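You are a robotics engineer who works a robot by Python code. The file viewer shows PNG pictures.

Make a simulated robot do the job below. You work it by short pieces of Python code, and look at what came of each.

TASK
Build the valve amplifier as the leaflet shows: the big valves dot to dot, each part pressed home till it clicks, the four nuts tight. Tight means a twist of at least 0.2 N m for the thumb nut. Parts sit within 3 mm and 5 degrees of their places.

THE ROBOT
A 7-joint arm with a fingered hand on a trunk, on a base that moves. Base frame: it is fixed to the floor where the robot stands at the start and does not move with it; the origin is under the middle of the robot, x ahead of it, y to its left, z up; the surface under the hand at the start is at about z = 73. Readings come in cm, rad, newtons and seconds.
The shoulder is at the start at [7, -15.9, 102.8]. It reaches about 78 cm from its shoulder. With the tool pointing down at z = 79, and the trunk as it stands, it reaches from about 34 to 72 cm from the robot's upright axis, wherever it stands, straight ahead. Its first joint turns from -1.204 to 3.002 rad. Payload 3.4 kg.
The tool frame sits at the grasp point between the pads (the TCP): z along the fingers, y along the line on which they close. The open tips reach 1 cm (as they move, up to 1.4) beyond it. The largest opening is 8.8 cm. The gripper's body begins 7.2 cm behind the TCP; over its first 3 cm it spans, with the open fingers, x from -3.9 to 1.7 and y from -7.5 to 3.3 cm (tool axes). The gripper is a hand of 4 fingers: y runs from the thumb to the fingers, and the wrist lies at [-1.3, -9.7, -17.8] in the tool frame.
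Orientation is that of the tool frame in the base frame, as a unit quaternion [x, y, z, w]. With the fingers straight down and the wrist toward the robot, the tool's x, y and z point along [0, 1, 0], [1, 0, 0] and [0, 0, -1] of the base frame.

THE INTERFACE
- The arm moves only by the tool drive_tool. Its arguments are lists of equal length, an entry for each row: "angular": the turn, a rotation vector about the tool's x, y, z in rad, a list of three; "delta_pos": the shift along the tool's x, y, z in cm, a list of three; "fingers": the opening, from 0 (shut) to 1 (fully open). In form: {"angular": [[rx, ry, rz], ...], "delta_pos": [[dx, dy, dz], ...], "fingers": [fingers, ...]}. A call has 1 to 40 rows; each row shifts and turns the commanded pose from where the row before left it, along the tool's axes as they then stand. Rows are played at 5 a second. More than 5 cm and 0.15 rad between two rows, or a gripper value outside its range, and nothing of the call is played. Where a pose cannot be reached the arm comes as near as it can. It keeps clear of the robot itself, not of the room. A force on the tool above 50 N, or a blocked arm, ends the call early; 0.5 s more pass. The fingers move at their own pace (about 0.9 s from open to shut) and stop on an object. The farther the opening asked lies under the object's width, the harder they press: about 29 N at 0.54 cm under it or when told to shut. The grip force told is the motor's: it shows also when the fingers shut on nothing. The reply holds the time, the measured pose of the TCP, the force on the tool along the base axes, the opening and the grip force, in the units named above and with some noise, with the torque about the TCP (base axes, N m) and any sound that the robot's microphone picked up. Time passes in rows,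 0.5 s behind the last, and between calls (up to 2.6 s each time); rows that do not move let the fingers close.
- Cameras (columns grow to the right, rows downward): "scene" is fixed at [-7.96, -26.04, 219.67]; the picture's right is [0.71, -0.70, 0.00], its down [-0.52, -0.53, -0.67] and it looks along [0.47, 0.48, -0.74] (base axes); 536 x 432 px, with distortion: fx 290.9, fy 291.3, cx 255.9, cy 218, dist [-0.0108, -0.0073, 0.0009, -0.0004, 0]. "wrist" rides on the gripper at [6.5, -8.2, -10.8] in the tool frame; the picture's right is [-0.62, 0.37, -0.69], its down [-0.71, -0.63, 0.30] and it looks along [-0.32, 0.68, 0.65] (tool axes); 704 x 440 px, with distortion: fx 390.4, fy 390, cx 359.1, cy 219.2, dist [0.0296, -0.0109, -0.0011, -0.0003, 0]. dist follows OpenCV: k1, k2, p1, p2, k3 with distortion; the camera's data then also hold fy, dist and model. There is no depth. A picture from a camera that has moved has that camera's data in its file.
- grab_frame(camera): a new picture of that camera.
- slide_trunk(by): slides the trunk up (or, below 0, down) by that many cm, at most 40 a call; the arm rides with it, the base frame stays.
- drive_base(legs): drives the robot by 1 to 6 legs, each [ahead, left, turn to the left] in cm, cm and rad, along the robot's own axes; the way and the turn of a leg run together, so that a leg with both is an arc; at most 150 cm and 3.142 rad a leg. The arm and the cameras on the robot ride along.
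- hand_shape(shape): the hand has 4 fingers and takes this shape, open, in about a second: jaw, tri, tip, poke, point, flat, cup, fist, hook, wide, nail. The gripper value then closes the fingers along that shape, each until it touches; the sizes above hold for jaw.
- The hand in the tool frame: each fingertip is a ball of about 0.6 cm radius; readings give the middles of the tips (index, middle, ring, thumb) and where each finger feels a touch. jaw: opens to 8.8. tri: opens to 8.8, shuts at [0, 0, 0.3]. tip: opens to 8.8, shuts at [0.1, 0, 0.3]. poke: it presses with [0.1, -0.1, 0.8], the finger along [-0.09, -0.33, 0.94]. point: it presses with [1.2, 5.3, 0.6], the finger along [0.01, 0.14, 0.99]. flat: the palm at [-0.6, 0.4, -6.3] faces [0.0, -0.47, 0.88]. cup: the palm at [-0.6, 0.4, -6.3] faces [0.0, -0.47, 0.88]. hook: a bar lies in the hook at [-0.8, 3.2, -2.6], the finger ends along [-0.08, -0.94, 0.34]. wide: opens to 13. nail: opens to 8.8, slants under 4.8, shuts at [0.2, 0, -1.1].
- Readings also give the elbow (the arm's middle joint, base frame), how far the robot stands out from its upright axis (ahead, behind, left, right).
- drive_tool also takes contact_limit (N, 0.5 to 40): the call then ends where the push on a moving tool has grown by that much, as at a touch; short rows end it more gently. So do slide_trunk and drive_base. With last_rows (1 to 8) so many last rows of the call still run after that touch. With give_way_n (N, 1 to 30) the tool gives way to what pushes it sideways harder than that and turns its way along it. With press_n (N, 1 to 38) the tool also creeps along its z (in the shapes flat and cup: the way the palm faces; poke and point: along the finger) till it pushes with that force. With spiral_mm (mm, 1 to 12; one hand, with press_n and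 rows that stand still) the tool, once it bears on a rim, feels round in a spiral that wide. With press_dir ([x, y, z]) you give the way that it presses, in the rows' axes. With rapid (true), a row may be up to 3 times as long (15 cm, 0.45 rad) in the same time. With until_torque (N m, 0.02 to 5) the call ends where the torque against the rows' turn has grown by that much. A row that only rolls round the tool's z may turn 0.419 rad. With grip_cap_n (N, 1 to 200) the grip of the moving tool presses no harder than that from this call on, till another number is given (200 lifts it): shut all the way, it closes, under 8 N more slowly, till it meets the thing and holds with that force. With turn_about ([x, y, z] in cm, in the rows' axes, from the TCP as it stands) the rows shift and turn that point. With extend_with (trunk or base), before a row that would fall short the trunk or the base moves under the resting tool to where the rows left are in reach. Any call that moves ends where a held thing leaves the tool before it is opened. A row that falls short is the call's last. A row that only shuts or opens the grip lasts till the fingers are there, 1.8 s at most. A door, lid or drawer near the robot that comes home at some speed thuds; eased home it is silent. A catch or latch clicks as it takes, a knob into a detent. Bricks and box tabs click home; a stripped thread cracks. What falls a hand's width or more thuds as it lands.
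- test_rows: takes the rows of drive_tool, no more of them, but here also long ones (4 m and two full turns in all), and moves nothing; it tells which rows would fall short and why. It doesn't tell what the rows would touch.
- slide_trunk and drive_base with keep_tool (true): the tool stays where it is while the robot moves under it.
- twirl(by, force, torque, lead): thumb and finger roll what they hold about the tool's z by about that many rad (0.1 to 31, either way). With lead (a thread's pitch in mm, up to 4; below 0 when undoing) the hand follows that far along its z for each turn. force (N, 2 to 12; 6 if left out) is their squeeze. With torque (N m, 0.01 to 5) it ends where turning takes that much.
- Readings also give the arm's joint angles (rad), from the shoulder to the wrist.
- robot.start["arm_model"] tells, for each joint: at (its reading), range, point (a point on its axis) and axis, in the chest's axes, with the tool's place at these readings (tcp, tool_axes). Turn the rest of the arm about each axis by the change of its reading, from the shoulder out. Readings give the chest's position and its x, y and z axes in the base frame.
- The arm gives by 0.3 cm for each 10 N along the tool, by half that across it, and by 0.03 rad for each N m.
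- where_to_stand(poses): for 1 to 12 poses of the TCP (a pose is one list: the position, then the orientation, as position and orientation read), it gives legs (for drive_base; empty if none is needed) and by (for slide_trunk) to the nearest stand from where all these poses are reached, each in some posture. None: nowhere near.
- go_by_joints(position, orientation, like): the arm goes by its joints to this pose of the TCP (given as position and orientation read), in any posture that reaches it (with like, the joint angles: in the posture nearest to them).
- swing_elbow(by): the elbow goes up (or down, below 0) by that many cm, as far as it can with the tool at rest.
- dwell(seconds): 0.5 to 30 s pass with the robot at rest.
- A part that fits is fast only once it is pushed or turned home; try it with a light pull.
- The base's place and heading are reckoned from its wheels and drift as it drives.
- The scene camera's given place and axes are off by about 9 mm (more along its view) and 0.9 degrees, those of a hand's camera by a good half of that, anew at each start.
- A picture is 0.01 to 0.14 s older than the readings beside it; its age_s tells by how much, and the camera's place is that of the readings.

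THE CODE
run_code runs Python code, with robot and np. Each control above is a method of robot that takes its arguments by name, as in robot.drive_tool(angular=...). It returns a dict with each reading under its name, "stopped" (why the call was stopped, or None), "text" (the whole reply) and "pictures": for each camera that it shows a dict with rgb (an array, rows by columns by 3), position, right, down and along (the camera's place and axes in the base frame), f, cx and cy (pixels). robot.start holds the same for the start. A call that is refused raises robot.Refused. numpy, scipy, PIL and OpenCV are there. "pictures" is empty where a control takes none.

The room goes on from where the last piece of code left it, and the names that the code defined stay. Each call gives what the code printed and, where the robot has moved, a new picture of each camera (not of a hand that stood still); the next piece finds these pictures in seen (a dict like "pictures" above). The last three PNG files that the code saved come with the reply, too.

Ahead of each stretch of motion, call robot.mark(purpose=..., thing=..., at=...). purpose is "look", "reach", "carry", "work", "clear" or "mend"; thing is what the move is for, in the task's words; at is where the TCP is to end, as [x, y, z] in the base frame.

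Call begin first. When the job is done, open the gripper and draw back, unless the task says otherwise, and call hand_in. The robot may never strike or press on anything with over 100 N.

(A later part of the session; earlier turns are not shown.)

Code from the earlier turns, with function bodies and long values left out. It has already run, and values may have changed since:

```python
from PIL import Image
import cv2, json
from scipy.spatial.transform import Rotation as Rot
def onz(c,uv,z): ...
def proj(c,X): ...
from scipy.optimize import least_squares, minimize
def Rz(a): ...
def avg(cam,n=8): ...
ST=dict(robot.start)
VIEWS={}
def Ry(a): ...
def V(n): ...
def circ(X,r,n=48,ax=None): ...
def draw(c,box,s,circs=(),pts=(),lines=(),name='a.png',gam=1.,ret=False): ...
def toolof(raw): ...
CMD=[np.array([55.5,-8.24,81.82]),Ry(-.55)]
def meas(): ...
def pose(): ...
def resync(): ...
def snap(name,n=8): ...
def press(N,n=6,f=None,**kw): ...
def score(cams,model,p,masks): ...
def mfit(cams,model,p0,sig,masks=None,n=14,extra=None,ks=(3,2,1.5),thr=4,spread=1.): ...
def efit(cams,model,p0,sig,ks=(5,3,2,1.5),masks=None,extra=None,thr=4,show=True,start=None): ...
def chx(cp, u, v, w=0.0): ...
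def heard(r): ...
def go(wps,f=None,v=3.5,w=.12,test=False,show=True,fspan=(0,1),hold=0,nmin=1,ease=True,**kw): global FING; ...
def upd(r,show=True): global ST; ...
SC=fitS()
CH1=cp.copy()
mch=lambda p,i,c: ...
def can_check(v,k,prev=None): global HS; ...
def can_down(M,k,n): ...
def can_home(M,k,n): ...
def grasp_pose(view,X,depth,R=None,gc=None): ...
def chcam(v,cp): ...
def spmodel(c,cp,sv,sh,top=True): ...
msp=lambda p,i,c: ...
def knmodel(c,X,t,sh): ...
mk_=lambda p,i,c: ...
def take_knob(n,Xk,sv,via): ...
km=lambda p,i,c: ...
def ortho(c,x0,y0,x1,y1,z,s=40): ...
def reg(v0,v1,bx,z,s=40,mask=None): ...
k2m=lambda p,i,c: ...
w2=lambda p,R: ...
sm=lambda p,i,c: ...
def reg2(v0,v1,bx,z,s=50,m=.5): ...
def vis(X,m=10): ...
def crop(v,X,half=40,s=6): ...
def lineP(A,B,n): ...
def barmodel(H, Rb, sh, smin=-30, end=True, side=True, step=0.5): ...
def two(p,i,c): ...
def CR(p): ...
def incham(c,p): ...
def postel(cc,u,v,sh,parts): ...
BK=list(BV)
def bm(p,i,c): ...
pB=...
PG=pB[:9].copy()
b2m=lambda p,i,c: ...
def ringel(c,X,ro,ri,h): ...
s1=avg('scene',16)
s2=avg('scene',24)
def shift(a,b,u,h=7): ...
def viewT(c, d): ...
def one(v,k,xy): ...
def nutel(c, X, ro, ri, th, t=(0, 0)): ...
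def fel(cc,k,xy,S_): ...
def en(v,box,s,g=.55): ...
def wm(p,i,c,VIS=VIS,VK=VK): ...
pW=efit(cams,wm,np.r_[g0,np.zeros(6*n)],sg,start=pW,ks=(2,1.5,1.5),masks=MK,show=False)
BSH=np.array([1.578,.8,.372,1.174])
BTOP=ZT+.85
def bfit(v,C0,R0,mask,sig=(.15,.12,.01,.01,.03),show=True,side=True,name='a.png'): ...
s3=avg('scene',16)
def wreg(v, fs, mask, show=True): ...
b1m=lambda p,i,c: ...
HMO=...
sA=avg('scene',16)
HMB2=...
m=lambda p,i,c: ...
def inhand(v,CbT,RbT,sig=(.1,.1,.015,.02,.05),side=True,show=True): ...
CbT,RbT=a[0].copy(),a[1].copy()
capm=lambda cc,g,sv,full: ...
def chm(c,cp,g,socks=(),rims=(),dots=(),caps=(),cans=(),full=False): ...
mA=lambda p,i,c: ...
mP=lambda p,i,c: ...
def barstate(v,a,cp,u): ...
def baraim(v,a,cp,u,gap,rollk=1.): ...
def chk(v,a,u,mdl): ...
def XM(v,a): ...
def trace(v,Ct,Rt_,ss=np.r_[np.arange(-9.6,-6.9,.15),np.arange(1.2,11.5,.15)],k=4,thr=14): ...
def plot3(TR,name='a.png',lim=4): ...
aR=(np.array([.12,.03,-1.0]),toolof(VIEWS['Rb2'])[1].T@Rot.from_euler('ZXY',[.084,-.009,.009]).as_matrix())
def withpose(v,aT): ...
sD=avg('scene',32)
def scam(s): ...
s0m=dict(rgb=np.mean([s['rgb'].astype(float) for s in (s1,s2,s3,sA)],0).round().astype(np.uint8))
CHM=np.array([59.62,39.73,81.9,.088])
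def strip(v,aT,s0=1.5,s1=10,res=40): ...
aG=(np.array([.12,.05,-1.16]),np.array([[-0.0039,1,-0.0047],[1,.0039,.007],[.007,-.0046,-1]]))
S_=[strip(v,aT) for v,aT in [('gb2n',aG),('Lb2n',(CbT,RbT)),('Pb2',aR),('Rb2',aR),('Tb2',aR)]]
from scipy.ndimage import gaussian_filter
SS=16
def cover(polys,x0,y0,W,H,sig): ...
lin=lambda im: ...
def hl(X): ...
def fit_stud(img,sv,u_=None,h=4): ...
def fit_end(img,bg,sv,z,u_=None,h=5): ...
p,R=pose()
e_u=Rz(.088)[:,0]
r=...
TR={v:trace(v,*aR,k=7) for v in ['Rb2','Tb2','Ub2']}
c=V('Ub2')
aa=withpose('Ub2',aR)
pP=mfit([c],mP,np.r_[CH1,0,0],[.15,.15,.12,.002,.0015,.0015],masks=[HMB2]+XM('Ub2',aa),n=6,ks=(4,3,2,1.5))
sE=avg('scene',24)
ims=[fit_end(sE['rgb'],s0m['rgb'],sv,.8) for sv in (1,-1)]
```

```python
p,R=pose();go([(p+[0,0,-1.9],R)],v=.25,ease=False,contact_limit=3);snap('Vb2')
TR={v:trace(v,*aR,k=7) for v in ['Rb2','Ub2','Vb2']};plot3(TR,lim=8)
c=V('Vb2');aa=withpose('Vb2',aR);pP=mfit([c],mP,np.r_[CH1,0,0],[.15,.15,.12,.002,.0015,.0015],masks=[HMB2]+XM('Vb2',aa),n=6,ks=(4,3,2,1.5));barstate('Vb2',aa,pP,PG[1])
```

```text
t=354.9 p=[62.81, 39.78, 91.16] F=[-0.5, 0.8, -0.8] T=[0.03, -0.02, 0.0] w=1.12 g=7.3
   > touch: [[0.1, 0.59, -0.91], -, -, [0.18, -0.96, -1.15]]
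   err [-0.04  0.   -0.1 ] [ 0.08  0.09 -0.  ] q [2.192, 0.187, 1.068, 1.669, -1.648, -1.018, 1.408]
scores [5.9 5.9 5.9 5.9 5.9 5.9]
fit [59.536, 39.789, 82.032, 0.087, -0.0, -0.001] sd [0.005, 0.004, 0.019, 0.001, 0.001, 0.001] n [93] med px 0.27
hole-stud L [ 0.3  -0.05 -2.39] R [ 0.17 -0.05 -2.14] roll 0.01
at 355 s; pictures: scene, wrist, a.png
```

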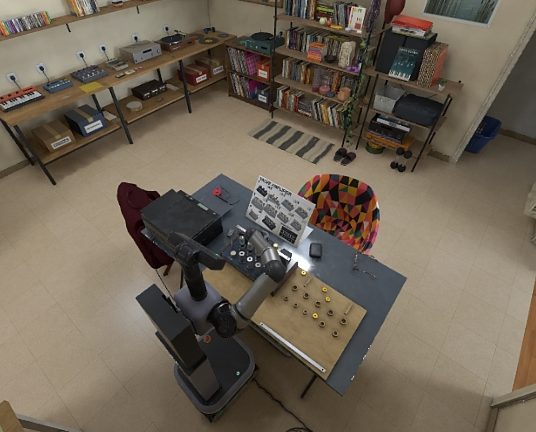

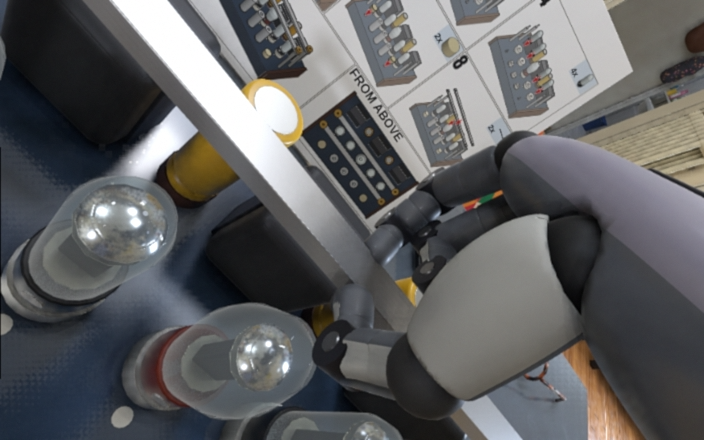

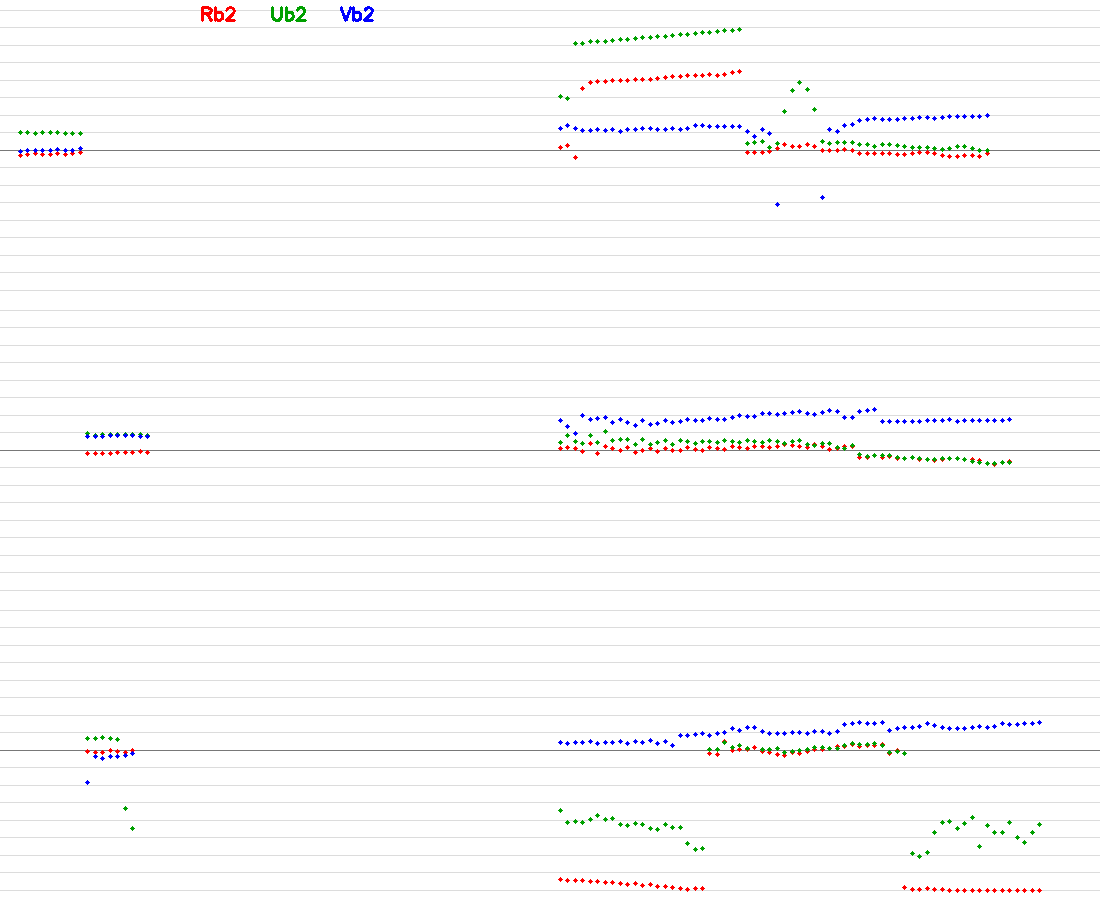

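```python
r=press(6,5);print(heard(r),r['fingertips']);snap('Wb2')
TR={v:trace(v,*aR,k=9) for v in ['Rb2','Vb2','Wb2']};plot3(TR,lim=12)
c=V('Wb2');aa=withpose('Wb2',aR);pP=mfit([c],mP,np.r_[CH1,0,0],[.15,.15,.12,.002,.0015,.0015],masks=[HMB2]+XM('Wb2',aa),n=6,ks=(4,3,2,1.5));barstate('Wb2',aa,pP,PG[1])
```

```text
t=356.1 p=[62.83, 39.82, 91.06] F=[0.5, -0.4, 4.3] T=[0.03, -0.02, -0.01] w=1.19 g=6.9
   > mean force: [0.3, -0.09, 2.51]
   > touch: [[0.01, 0.56, -0.75], -, -, [0.24, -0.98, -1.26]]
[] [[0.3, 0.98, -1.12], [-0.74, -0.16, -5.0], [-2.1, -0.41, -5.51], [0.22, -1.39, -1.22]]
scores [5.9 5.9 5.9 5.9 5.9 5.9]
fit [59.64, 39.764, 81.962, 0.087, 0.0, -0.001] sd [0.005, 0.004, 0.02, 0.001, 0.001, 0.001] n [89] med px 0.27
hole-stud L [ 0.31 -0.03 -2.56] R [ 0.2  -0.03 -2.38] roll 0.005
at 356 s; pictures: scene, wrist, a.png
```

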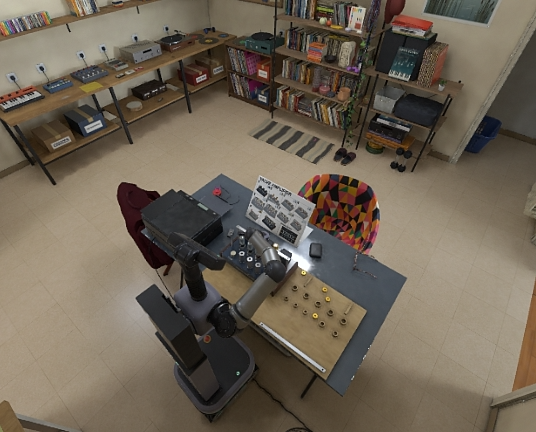

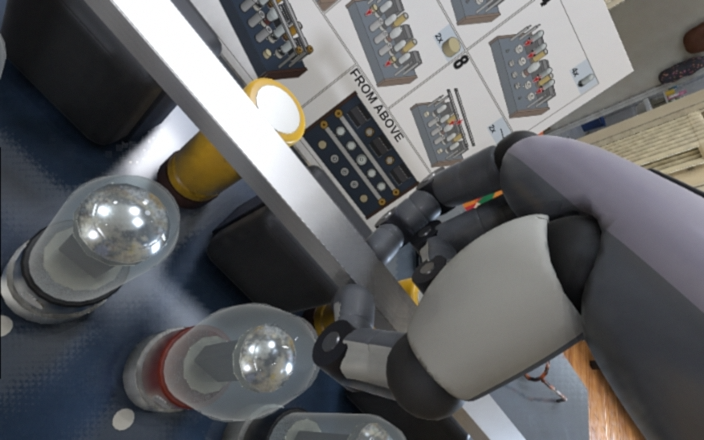

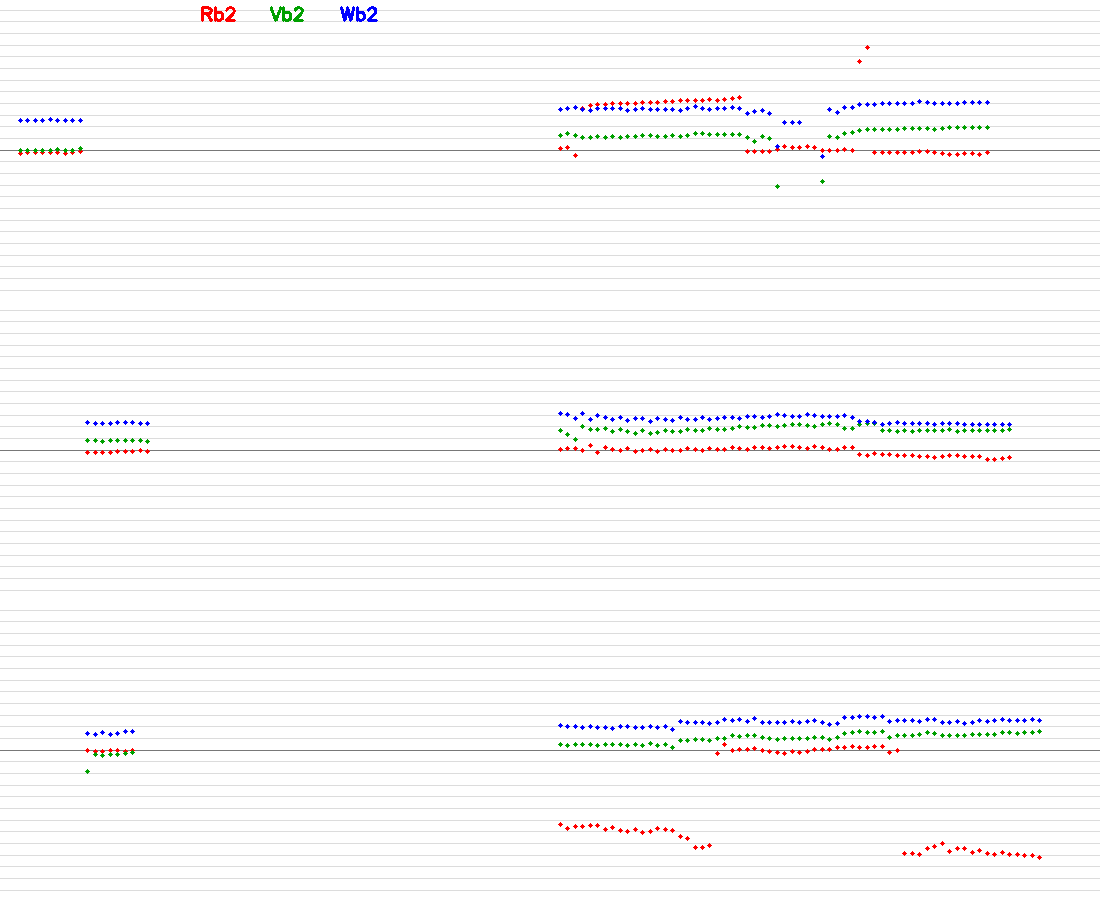

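```python
cams=[V(k) for k in BK]
for gs in ([-3.2,3.2,17.18,17.18,9.45,11.4,.6,.29,.2],[-3.1,3.15,17.15,17.15,9.5,11.45,.6,.29,.2]):
    st=[]
    for i,k in enumerate(BK):
        f=lambda q,j,c,i=i:bm(np.r_[gs,np.zeros(6*i),q,np.zeros(6*(len(BK)-i-1))],i,c)
        st.append(efit([cams[i]],f,np.r_[CH1,0,0],[.15,.15,.15,.005,.003,.003],ks=(8,6,4,3,2),show=False,start=pB[9+6*i:15+6*i]))
    pB2=efit(cams,bm,np.r_[gs,np.tile(np.r_[CH1,0,0],len(BK))],np.r_[[.3,.3,.3,.3,.3,.3,.1,.1,.1],np.tile([.2,.2,.15,.006,.003,.003],len(BK))],start=np.r_[gs,np.concatenate(st)],ks=(4,3,2,1.5,1.5),show=False)
    print(np.round(pB2[:9],3).tolist(),score(cams,bm,pB2,[None]*8),score(cams,bm,pB,[None]*8))
i=BK.index('Pv5');j=BK.index('Rv5');k=BK.index('B')
Image.fromarray(np.vstack([np.hstack([draw(cams[i],(60,90,370,340),2.5,[bm(p_,i,cams[i])[0]],ret=True,gam=.7),draw(cams[j],(120,30,430,280),2.5,[bm(p_,j,cams[j])[0]],ret=True,gam=.7)]) for p_ in (pB,pB2)])).save('a.png')
```

```text
[-3.201, 2.961, 17.191, 17.168, 9.602, 11.632, 0.588, 0.286, 0.202] 54.52733593301299 52.952261414890515
[-3.2, 2.961, 17.191, 17.168, 9.604, 11.632, 0.589, 0.286, 0.202] 54.52840634889158 52.952261414890515
at 356 s; pictures: a.png
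```

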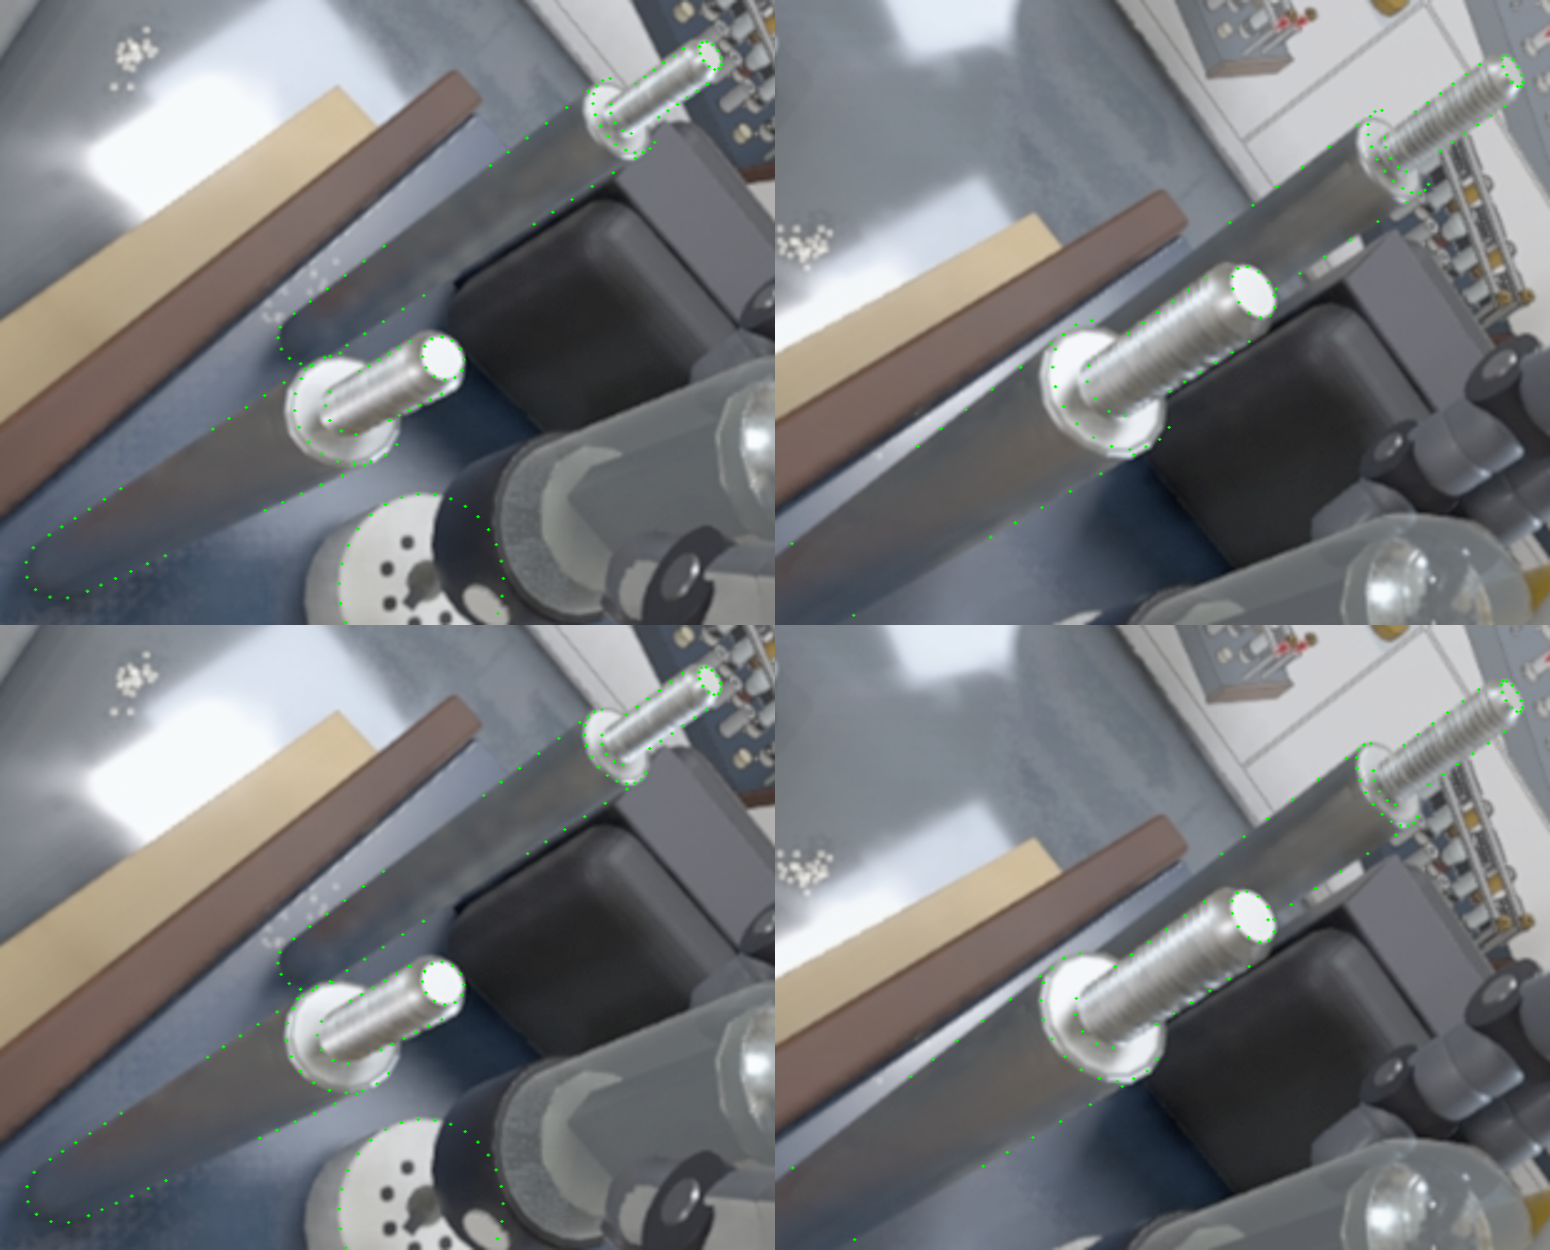

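```python
PG=pB2[:9].copy()
r=press(16,7,grip_cap_n=16);print(heard(r),r['fingertips']);snap('Xb2')
```

```text
t=358.2 p=[62.75, 39.76, 89.88] F=[1.9, 0.2, 4.4] T=[-0.05, 0.15, 0.01] w=0.07 g=15.6
   > mean force: [0.76, -0.36, 7.97]
   > touch: [-, [-0.8, 0.62, -2.46], -, [0.02, -2.69, -1.1]]
[] [[0.44, 0.16, -1.11], [-0.74, -0.16, -5.0], [-2.1, -0.41, -5.51], [0.25, -0.65, -1.32]]
at 358 s; pictures: scene, wrist
```

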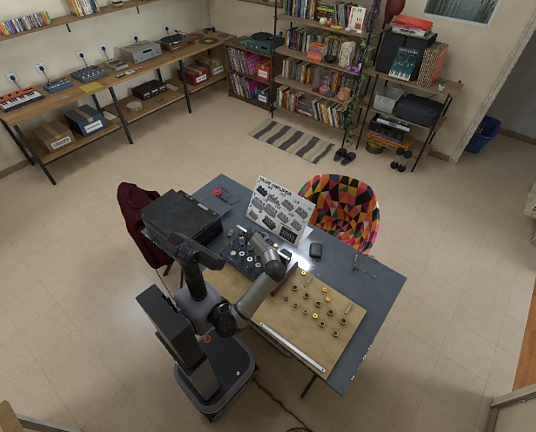

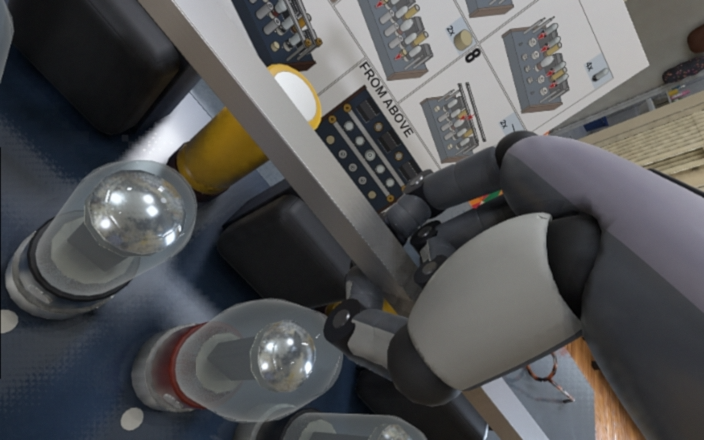

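```python
robot.mark(purpose='clear',thing='bar',at=[62.8,39.8,96])
R=pose()[1];up=lambda z:(R.T@[0,0,z]).tolist()
r=robot.drive_tool(angular=[[0,0,0]]*5,delta_pos=[up(.45),up(.25),up(.25),up(.2),up(0)],fingers=[0,.12,.22,.3,.33]);FING=.33;upd(r);resync();print(r['fingertips']);snap('Yb2')
```

```text
t=359.9 p=[62.7, 39.61, 90.75] F=[1.4, -0.2, 0.0] T=[0.0, -0.01, 0.02] w=2.93 g=0.0
[[0.15, 2.1, -1.05], [-0.69, -0.26, -3.86], [-2.08, -0.63, -4.74], [0.08, -2.19, -1.13]]
at 360 s; pictures: scene, wrist
```

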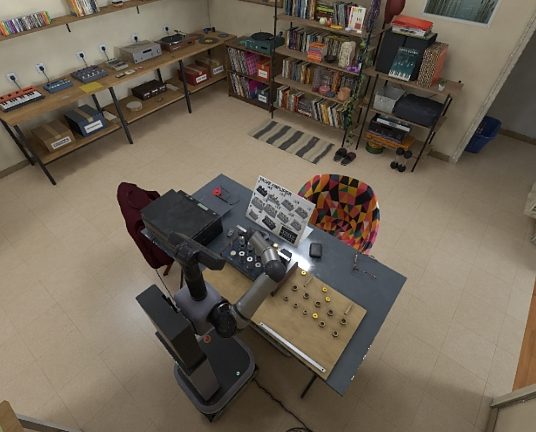

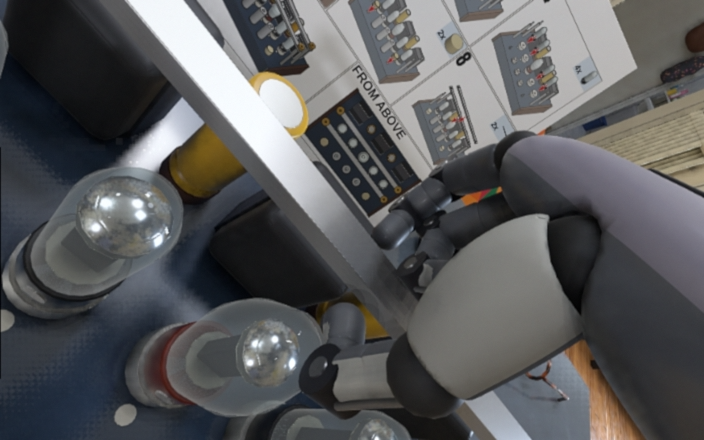

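```python
c=V('Yb2');tp,tR=toolof(VIEWS['Yb2'])
aY=(np.array([.12,-.1,-1.6]),tR.T@Rz(.088));HMB2s=HMB2;HMB2=[np.array([[368,235],[390,200],[425,175],[450,155],[500,128],[704,100],[704,440],[560,440],[500,385],[440,422],[335,418],[298,375],[322,335],[328,300],[365,300],[372,335],[405,330],[420,295],[395,262]],float)]
aa=inhand('Yb2',*aY,sig=(.2,.2,.02,.02,.05))
pY=mfit([c],mP,np.r_[CH1,0,0],[.15,.15,.12,.002,.0015,.0015],masks=[HMB2]+XM('Yb2',aa) if False else [HMB2+XM('Yb2',aa)],n=6,ks=(4,3,2,1.5));barstate('Yb2',aa,pY,PG[1])
HMB2=HMB2s
B1=np.r_[pW[29:31],BTOP];yb1=pW[31];C1=B1+Rz(yb1)@[0,-17.18,0];print(C1,yb1)
p,R=pose();Rt=Ry(yb1);pt=np.r_[C1[:2],75.2]-Rt@[.13,-.05,0]
wp=[(p+[0,0,3],R),(p+[-.5,-1.5,7],Ry(.09)),((58,17,98),Ry(.1)),((50,2,91),Ry(.12)),((41.5,-4,81),Rt),(pt+[.6,0,2.3],Rt),(pt,Rt)]
w2=[(pt-[0,0,1.6],Rt),(pt+[0,0,1.5],Rt),((40,-4.2,79.5),Rt),((46,-3,88),Rt),((52,5,96.5),Ry(.11)),((55.5,22,98),Ry(.1)),((56.4,39.5,96),Ry(.088)),((56.4,39.5,91),Ry(.088))]
print(go(wp,test=True),go(wp+w2,test=True,v=5))
```

```text
scores [4.19 4.19 4.19 4.19 4.19]
fit [0.146, -0.129, -0.001, -0.0, -0.001] sd [0.026, 0.029, 0.004, 0.004, 0.004] n [127] med px 0.15
in tool [ 0.12  0.05 -1.47] world yaw,pitch,roll [ 0.09 -0.   -0.  ]
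scores [5.75 5.75 5.75 5.75 5.75 5.75]
fit [59.574, 39.696, 81.998, 0.088, 0.0, -0.0] sd [0.005, 0.004, 0.02, 0.001, 0.001, 0.001] n [88] med px 0.31
hole-stud L [ 0.2  -0.11 -2.22] R [ 0.16 -0.11 -2.2 ] roll -0.001
[36.92 -4.09 74.87] 0.12445753557863333
True True
at 360 s; pictures: scene, wrist, a.png
```

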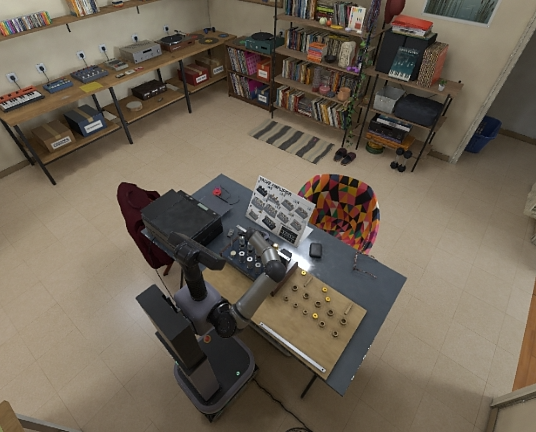

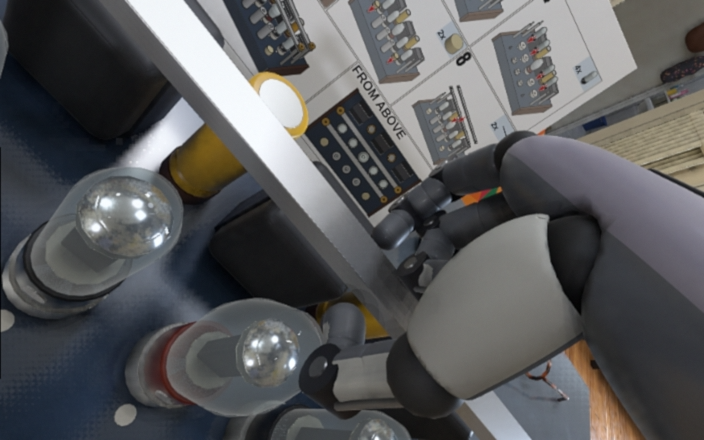

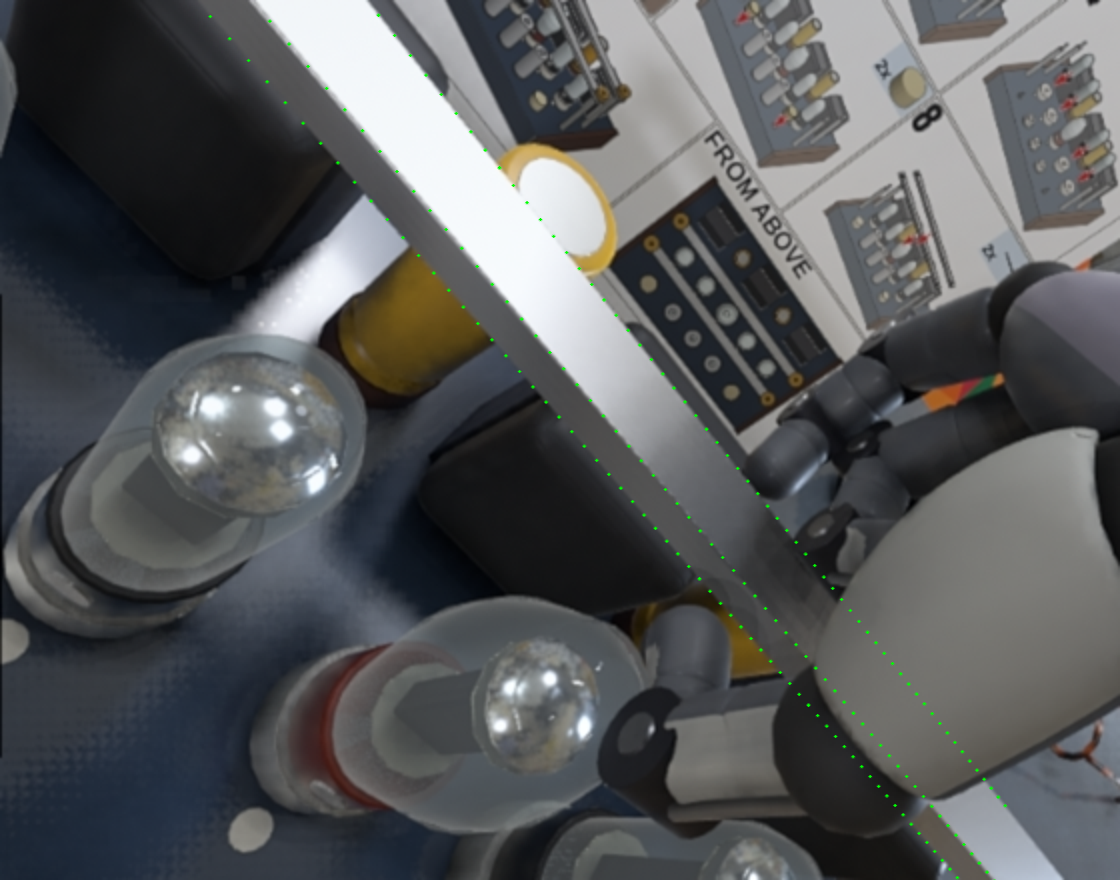

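```python
robot.mark(purpose='reach',thing='second bar',at=[C1[0],C1[1],73.8])
go(wp,v=3.8,hold=1);snap('ob1')
```

```text
t=365.1 p=[36.79, -3.85, 75.21] F=[0.1, 0.2, 0.6] T=[0.02, 0.01, -0.03] w=2.94 g=0.0
   err [-0.2   0.36  0.01] [-0.24 -0.1  -0.07] q [1.984, 2.553, 1.026, 2.438, -1.915, -1.002, -0.182]
at 365 s; pictures: scene, wrist
```

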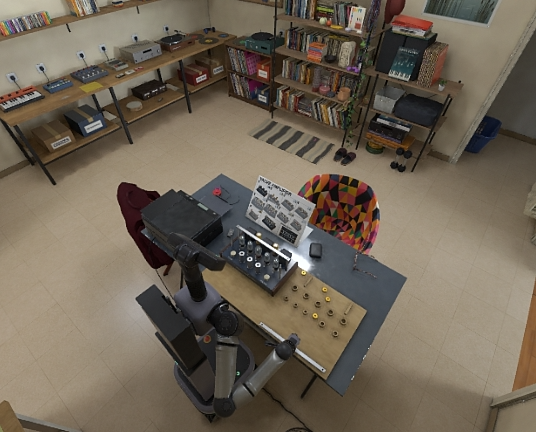

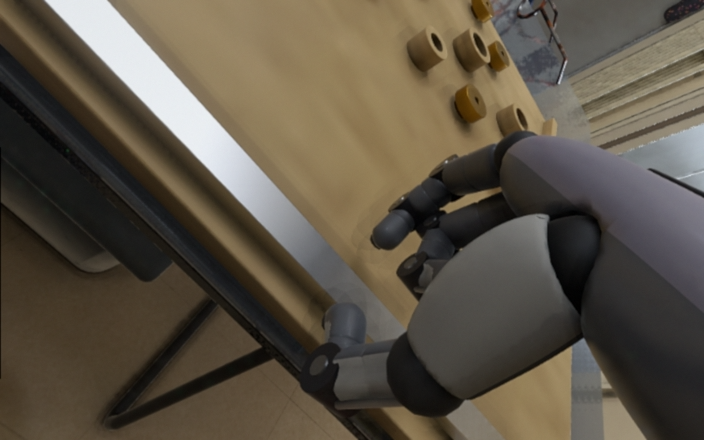

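```python
cw=wreg('ob1',['s3','r3','n3','n4','n2'],HMO)
m=lambda p,i,c:barmodel(C1+Rz(yb1)@[p[0],0,0]+Rz(p[1])@[0,17.18,0]+[0,0,p[2]],Rz(p[1]),BSH,smin=-26,end=False,side=False,step=.3)
q=mfit([cw],m,[0,yb1,0],[.15,.01,.03],masks=[HMO],n=4,ks=(4,3,2,1.5))
Cw=C1+Rz(yb1)@[q[0],0,q[2]];o=cw['tR'].T@(Cw-cw['tp']);print(o,cw['tp'])
L=[np.array([Cw+Rz(yb1)@[d,s,-.85] for s in np.arange(-8,10,.5)]) for d in (-.8,-1.8,-2.8)]
draw(cw,(0,40,520,440),2.4,L,gam=.6)
```

```text
scores [6.26 6.26 6.26 6.26]
fit [-0.006, -0.058, 0.045, 0.0, -0.001, 0.0] sd [0.041, 0.026, 0.027, 0.001, 0.001, 0.001] n [218] med px 0.21
scores [4.96 4.96 4.96 4.96]
fit [0.005, 0.123, -0.042] sd [0.013, 0.0, 0.017] n [93] med px 0.18
[-0.3   0.05  0.4 ] [36.84 -3.8  75.23]
at 365 s; pictures: a.png
```

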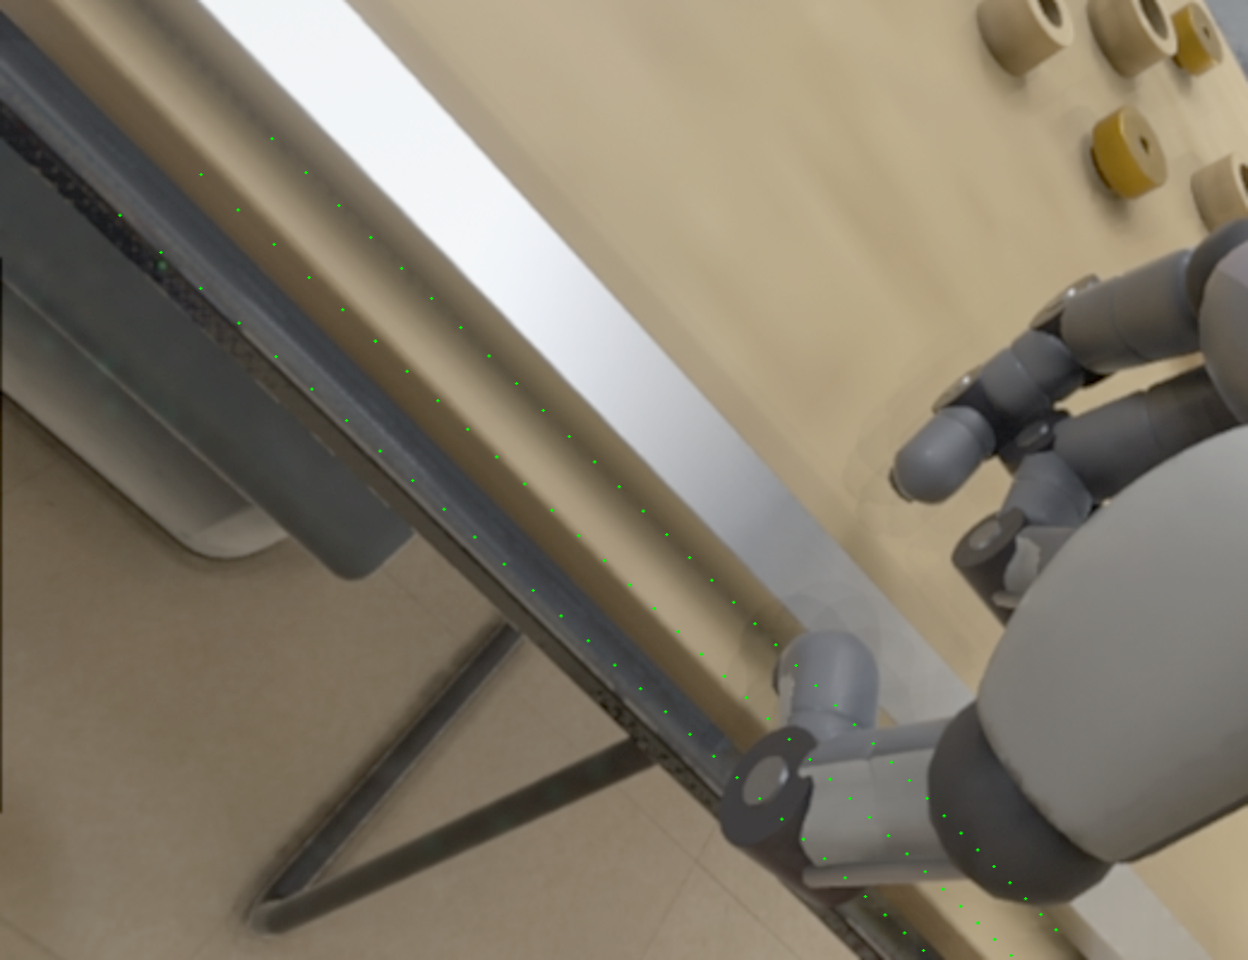

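```python
p,R=pose();pt=p+R@[o[0]-.13,o[1]+.03,0];pt[2]=74.2
go([(pt,R),(pt-[0,0,.8],R)],f=.28,fspan=(0,.25),v=.45,ease=False,contact_limit=2.5);print(ST['fingertips']);snap('pb1')
cw=wreg('pb1',['s3','r3','n3','n4'],HMO);q=mfit([cw],m,[0,yb1,0],[.15,.01,.03],masks=[HMO],n=4,ks=(4,3,2,1.5));Cw=C1+Rz(yb1)@[q[0],0,q[2]];o=cw['tR'].T@(Cw-cw['tp']);print(o,cw['tp'])
if abs(o[0]-.13)<.3 and abs(o[1])<.3 and o[2]<-.95:
    r=robot.drive_tool(angular=[[0,0,0]]*7,delta_pos=[[0,0,0]]*7,fingers=[FING]*2+[0]*5,grip_cap_n=7,press_n=3)
    FING=0;upd(r);resync();print(r['fingertips']);snap('gb1')
```

```text
t=366.9 p=[37.38, -4.52, 73.92] F=[0.5, -0.8, 0.6] T=[0.02, -0.04, 0.03] w=2.4 g=0.0
   > touch: [[0.51, 1.46, -0.46], -, -, -]
   > stopped in row 5: the force on the tool changed by as much as was asked
   err [0.26 0.11 0.52] [-0.15 -0.17  0.41] q [1.854, 2.457, 1.007, 2.381, -1.906, -0.833, -0.159]
   (resynced)
[[0.2, 1.84, -0.99], [-0.74, -0.32, -3.98], [-2.08, -0.63, -4.74], [0.1, -1.87, -1.14]]
scores [6.48 6.48 6.48 6.48]
fit [-0.021, 0.1, 0.064, 0.001, 0.001, -0.001] sd [0.042, 0.028, 0.026, 0.001, 0.001, 0.001] n [189] med px 0.25
scores [4.53 4.53 4.53 4.53]
fit [-0.041, 0.124, -0.031] sd [0.014, 0.001, 0.016] n [86] med px 0.15
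[ 0.42 -0.27 -1.09] [37.21 -4.47 73.75]
t=369.2 p=[37.25, -4.29, 73.65] F=[-2.0, 0.3, 2.2] T=[0.0, -0.01, -0.01] w=1.25 g=7.0
   > mean force: [0.21, -0.23, 2.31]
   > touch: [[0.11, 0.59, -0.8], -, -, [0.07, -1.07, -0.98]]
[[0.31, 1.09, -1.13], [-0.7, -0.35, -4.67], [-2.14, -0.4, -5.24], [0.19, -1.51, -1.19]]
at 369 s; pictures: scene, wrist
```

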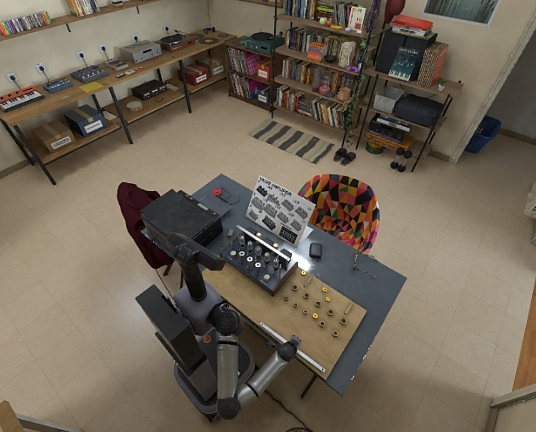

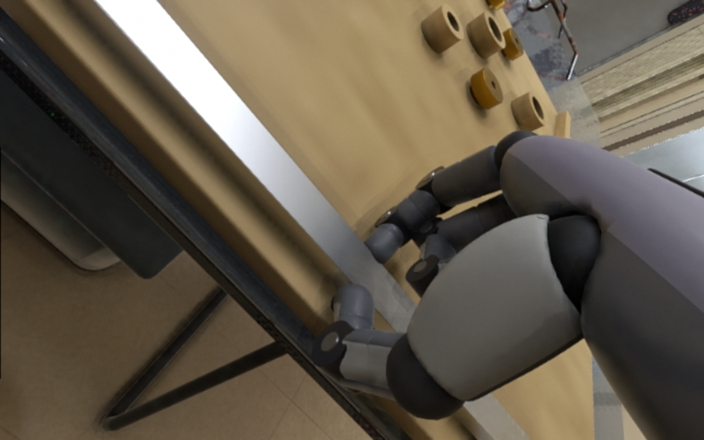

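```python
cw=wreg('gb1',['s3','r3','n3','n4'],HMB2);q=mfit([cw],m,[0,yb1,0],[.15,.01,.03],masks=[HMB2],n=4,ks=(4,3,2,1.5))
s4=avg('scene',24)
for nm,X in [('b1L',B1),('b1R',B1+Rz(yb1)@[0,-34.36,0])]:
    u=proj(SC,X);d,cc=shift(s0m['rgb'],s4['rgb'],u,5);print(nm,round(cc,3),Rz(-yb1)@(onz(SC,u+d,74.85)-onz(SC,u,74.85)))
Cw=C1+Rz(yb1)@[q[0],0,q[2]];CbT=cw['tR'].T@(Cw-cw['tp']);RbT=cw['tR'].T@Rz(q[1]);print(CbT,RbT.round(4).tolist())
robot.mark(purpose='carry',thing='second bar',at=chx(CH1,PG[0],0,9.3).tolist())
p,R=pose();go([(p+[0,0,2.4],R)],v=.7,hold=1);snap('Lb1');a=inhand('Lb1',CbT,RbT,sig=(.1,.1,.03,.03,.05))
```

```text
scores [6.48 6.48 6.48 6.48]
fit [-0.011, 0.097, 0.028, 0.0, 0.001, 0.001] sd [0.042, 0.027, 0.025, 0.001, 0.001, 0.001] n [191] med px 0.24
scores [4.41 4.41 4.41 4.41]
fit [0.063, 0.125, -0.037] sd [0.015, 0.001, 0.016] n [80] med px 0.18
b1L 0.991 [ 0.05 -0.02  0.  ]
b1R 0.993 [0.06 0.   0.  ]
[ 0.34 -0.11 -1.2 ] [[-0.007, 1.0, -0.0012], [1.0, 0.007, 0.0056], [0.0056, -0.0012, -1.0]]
t=370.7 p=[37.24, -4.53, 76.1] F=[-0.5, 0.2, -1.6] T=[-0.01, 0.01, 0.0] w=1.17 g=7.0
   > touch: [[0.15, 0.54, -0.88], -, -, [0.12, -0.93, -0.98]]
   err [-0.01 -0.24  0.05] [0. 0. 0.] q [1.702, 2.417, 1.148, 2.417, -1.824, -0.782, -0.112]
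scores [4.42 4.42 4.42 4.42 4.42]
fit [0.131, -0.151, -0.004, -0.039, 0.023] sd [0.022, 0.026, 0.003, 0.004, 0.004] n [128] med px 0.09
in tool [ 0.33  0.02 -1.05] world yaw,pitch,roll [ 0.12 -0.04  0.02]
at 371 s; pictures: scene, wrist, a.png
```

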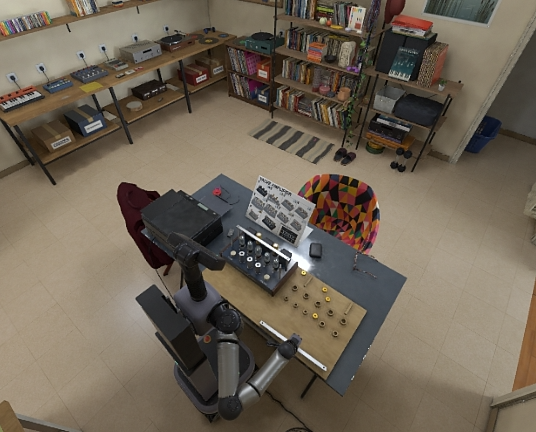

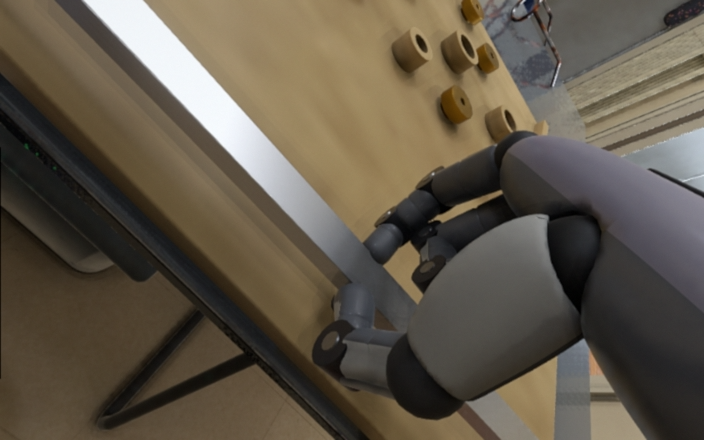

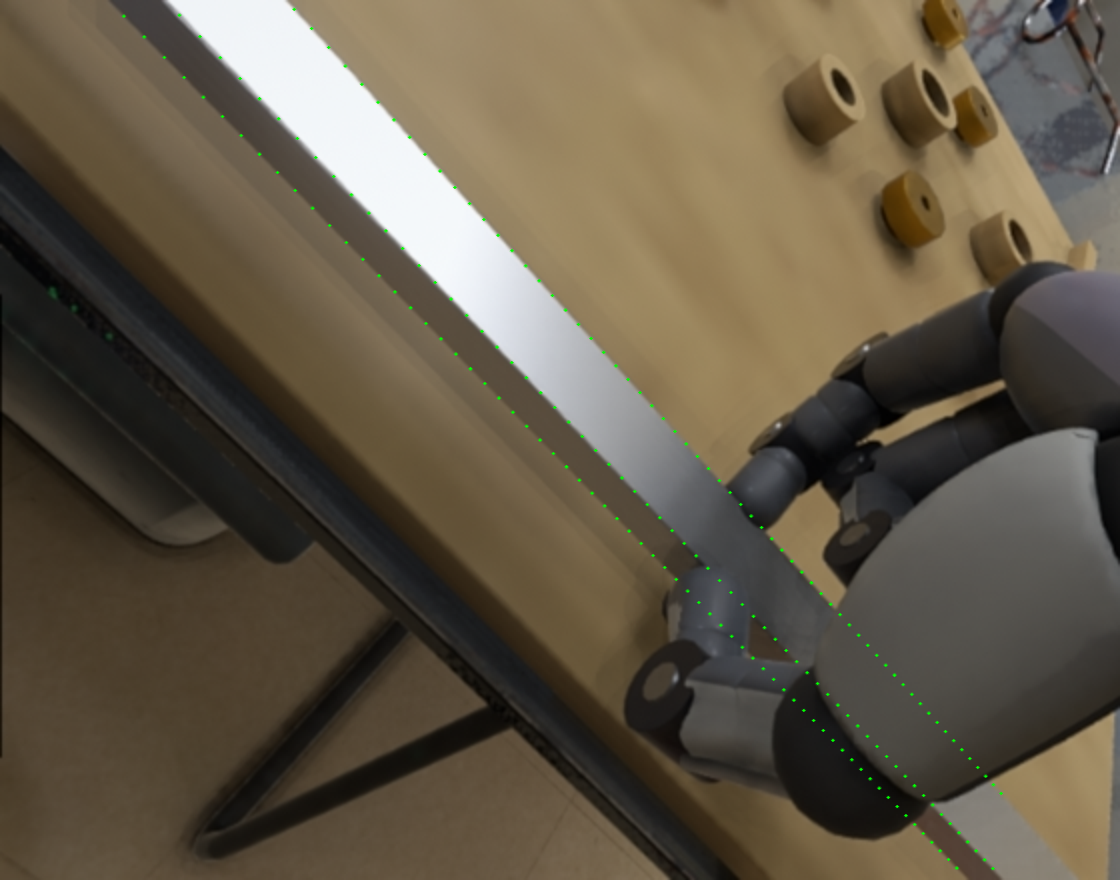

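```python
p,R=pose();wq=[((40.5,-4.4,80),R),((46,-3.5,87),R)]
if go(wq,test=True): go(wq,v=2.2,hold=1);snap('Mb1');a2=inhand('Mb1',a[0],a[1],sig=(.1,.1,.03,.03,.05))
```

```text
t=373.1 p=[46.08, -3.76, 86.91] F=[-0.3, 0.4, -1.2] T=[-0.01, -0.03, 0.03] w=1.17 g=7.2
   > touch: [[0.15, 0.63, -0.81], -, -, [0.1, -1.08, -0.95]]
   err [ 0.08 -0.26 -0.09] [0.08 0.09 0.  ] q [1.801, 2.037, 1.487, 2.307, -1.67, -1.091, 0.168]
scores [4.45 4.45 4.45 4.45 4.45]
fit [0.016, -0.029, 0.006, -0.002, 0.006] sd [0.023, 0.027, 0.004, 0.004, 0.004] n [127] med px 0.07
in tool [ 0.33  0.03 -1.02] world yaw,pitch,roll [ 0.13 -0.04  0.03]
at 373 s; pictures: scene, wrist, a.png
```

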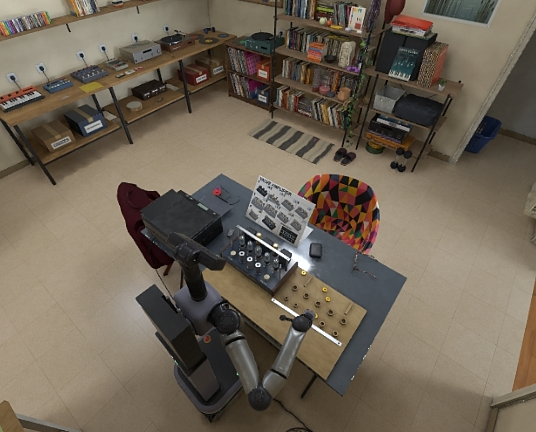

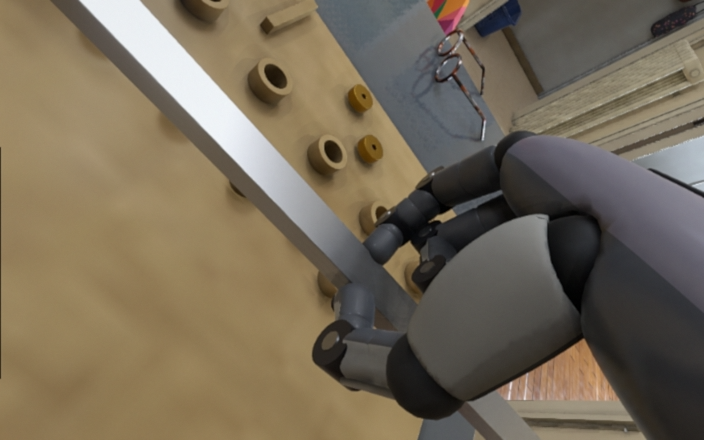

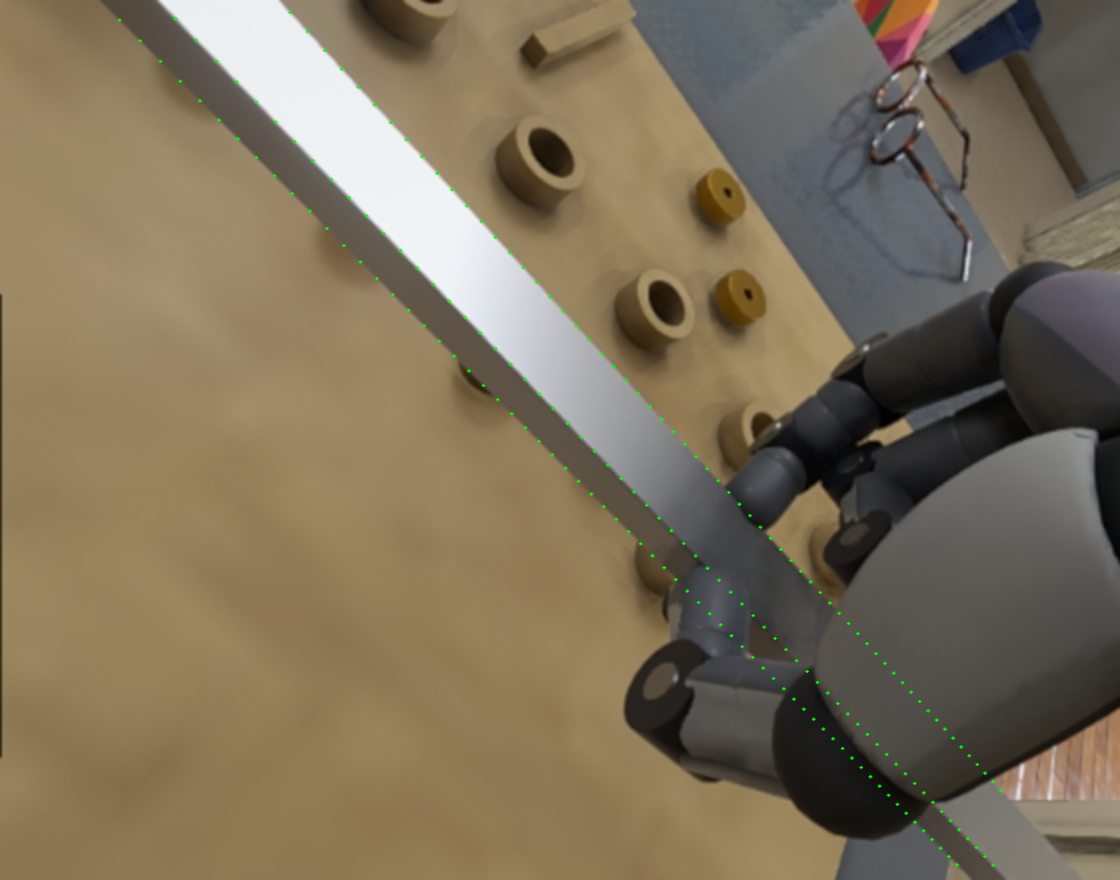

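```python
BSH=np.array([1.553,.787,.372,1.174]);a=inhand('Mb1',a2[0]+[0,-.13,-.15],a2[1],sig=(.1,.1,.03,.03,.05),show=False)
CbT,RbT=a[0].copy(),a[1].copy();CbT[0]=.34
Tg=chx(CHM,PG[0],0,PG[5]+1.6+.8);Rt=Rz(CH1[3])@Rot.from_rotvec([0,.01,0]).as_matrix()@RbT.T;pt=Tg-Rt@CbT-[.2,.1,0];print(pt,Rot.from_matrix(Rt@Ry(0).T).as_rotvec())
Rm=Rz(.02)@Rt
wp=[((49.5,-2,94),Rm),((53,7,98),Rm),((55.3,24,98.3),Rt),(pt+[0,-2,2.4],Rt),(pt,Rt)]
ok=go(wp+[(pt-[0,0,3.8],Rt)],test=True);print(ok)
if ok: go(wp,v=2.6,hold=2);snap('Pb1');a=inhand('Pb1',CbT,RbT,sig=(.1,.1,.03,.03,.05))
```

```text
scores [4.39 4.39 4.39 4.39 4.39]
fit [0.008, -0.013, 0.002, 0.002, 0.0] sd [0.023, 0.026, 0.003, 0.004, 0.004] n [127] med px 0.07
in tool [ 0.33 -0.09 -1.15] world yaw,pitch,roll [ 0.13 -0.04  0.03]
[56.38 39.06 94.77] [ 0.04 -0.02  0.09]
True
t=378.8 p=[56.63, 38.99, 94.81] F=[-0.1, -0.1, -1.2] T=[-0.02, -0.01, -0.03] w=1.06 g=6.8
   > mean force: [0.1, 0.23, -1.28]
   > touch: [[0.1, 0.6, -0.8], -, -, [0.12, -1.0, -0.99]]
   err [ 0.25 -0.07  0.04] [ 0.37  0.26 -0.07] q [1.902, 0.401, 1.564, 1.934, -1.906, -1.466, 1.497]
scores [4.55 4.55 4.55 4.55 4.55]
fit [-0.089, -0.018, 0.029, -0.026, -0.014] sd [0.023, 0.028, 0.003, 0.004, 0.004] n [128] med px 0.21
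in tool [ 0.34 -0.18 -1.14] world yaw,pitch,roll [ 0.12 -0.02 -0.  ]
at 379 s; pictures: scene, wrist, a.png
```

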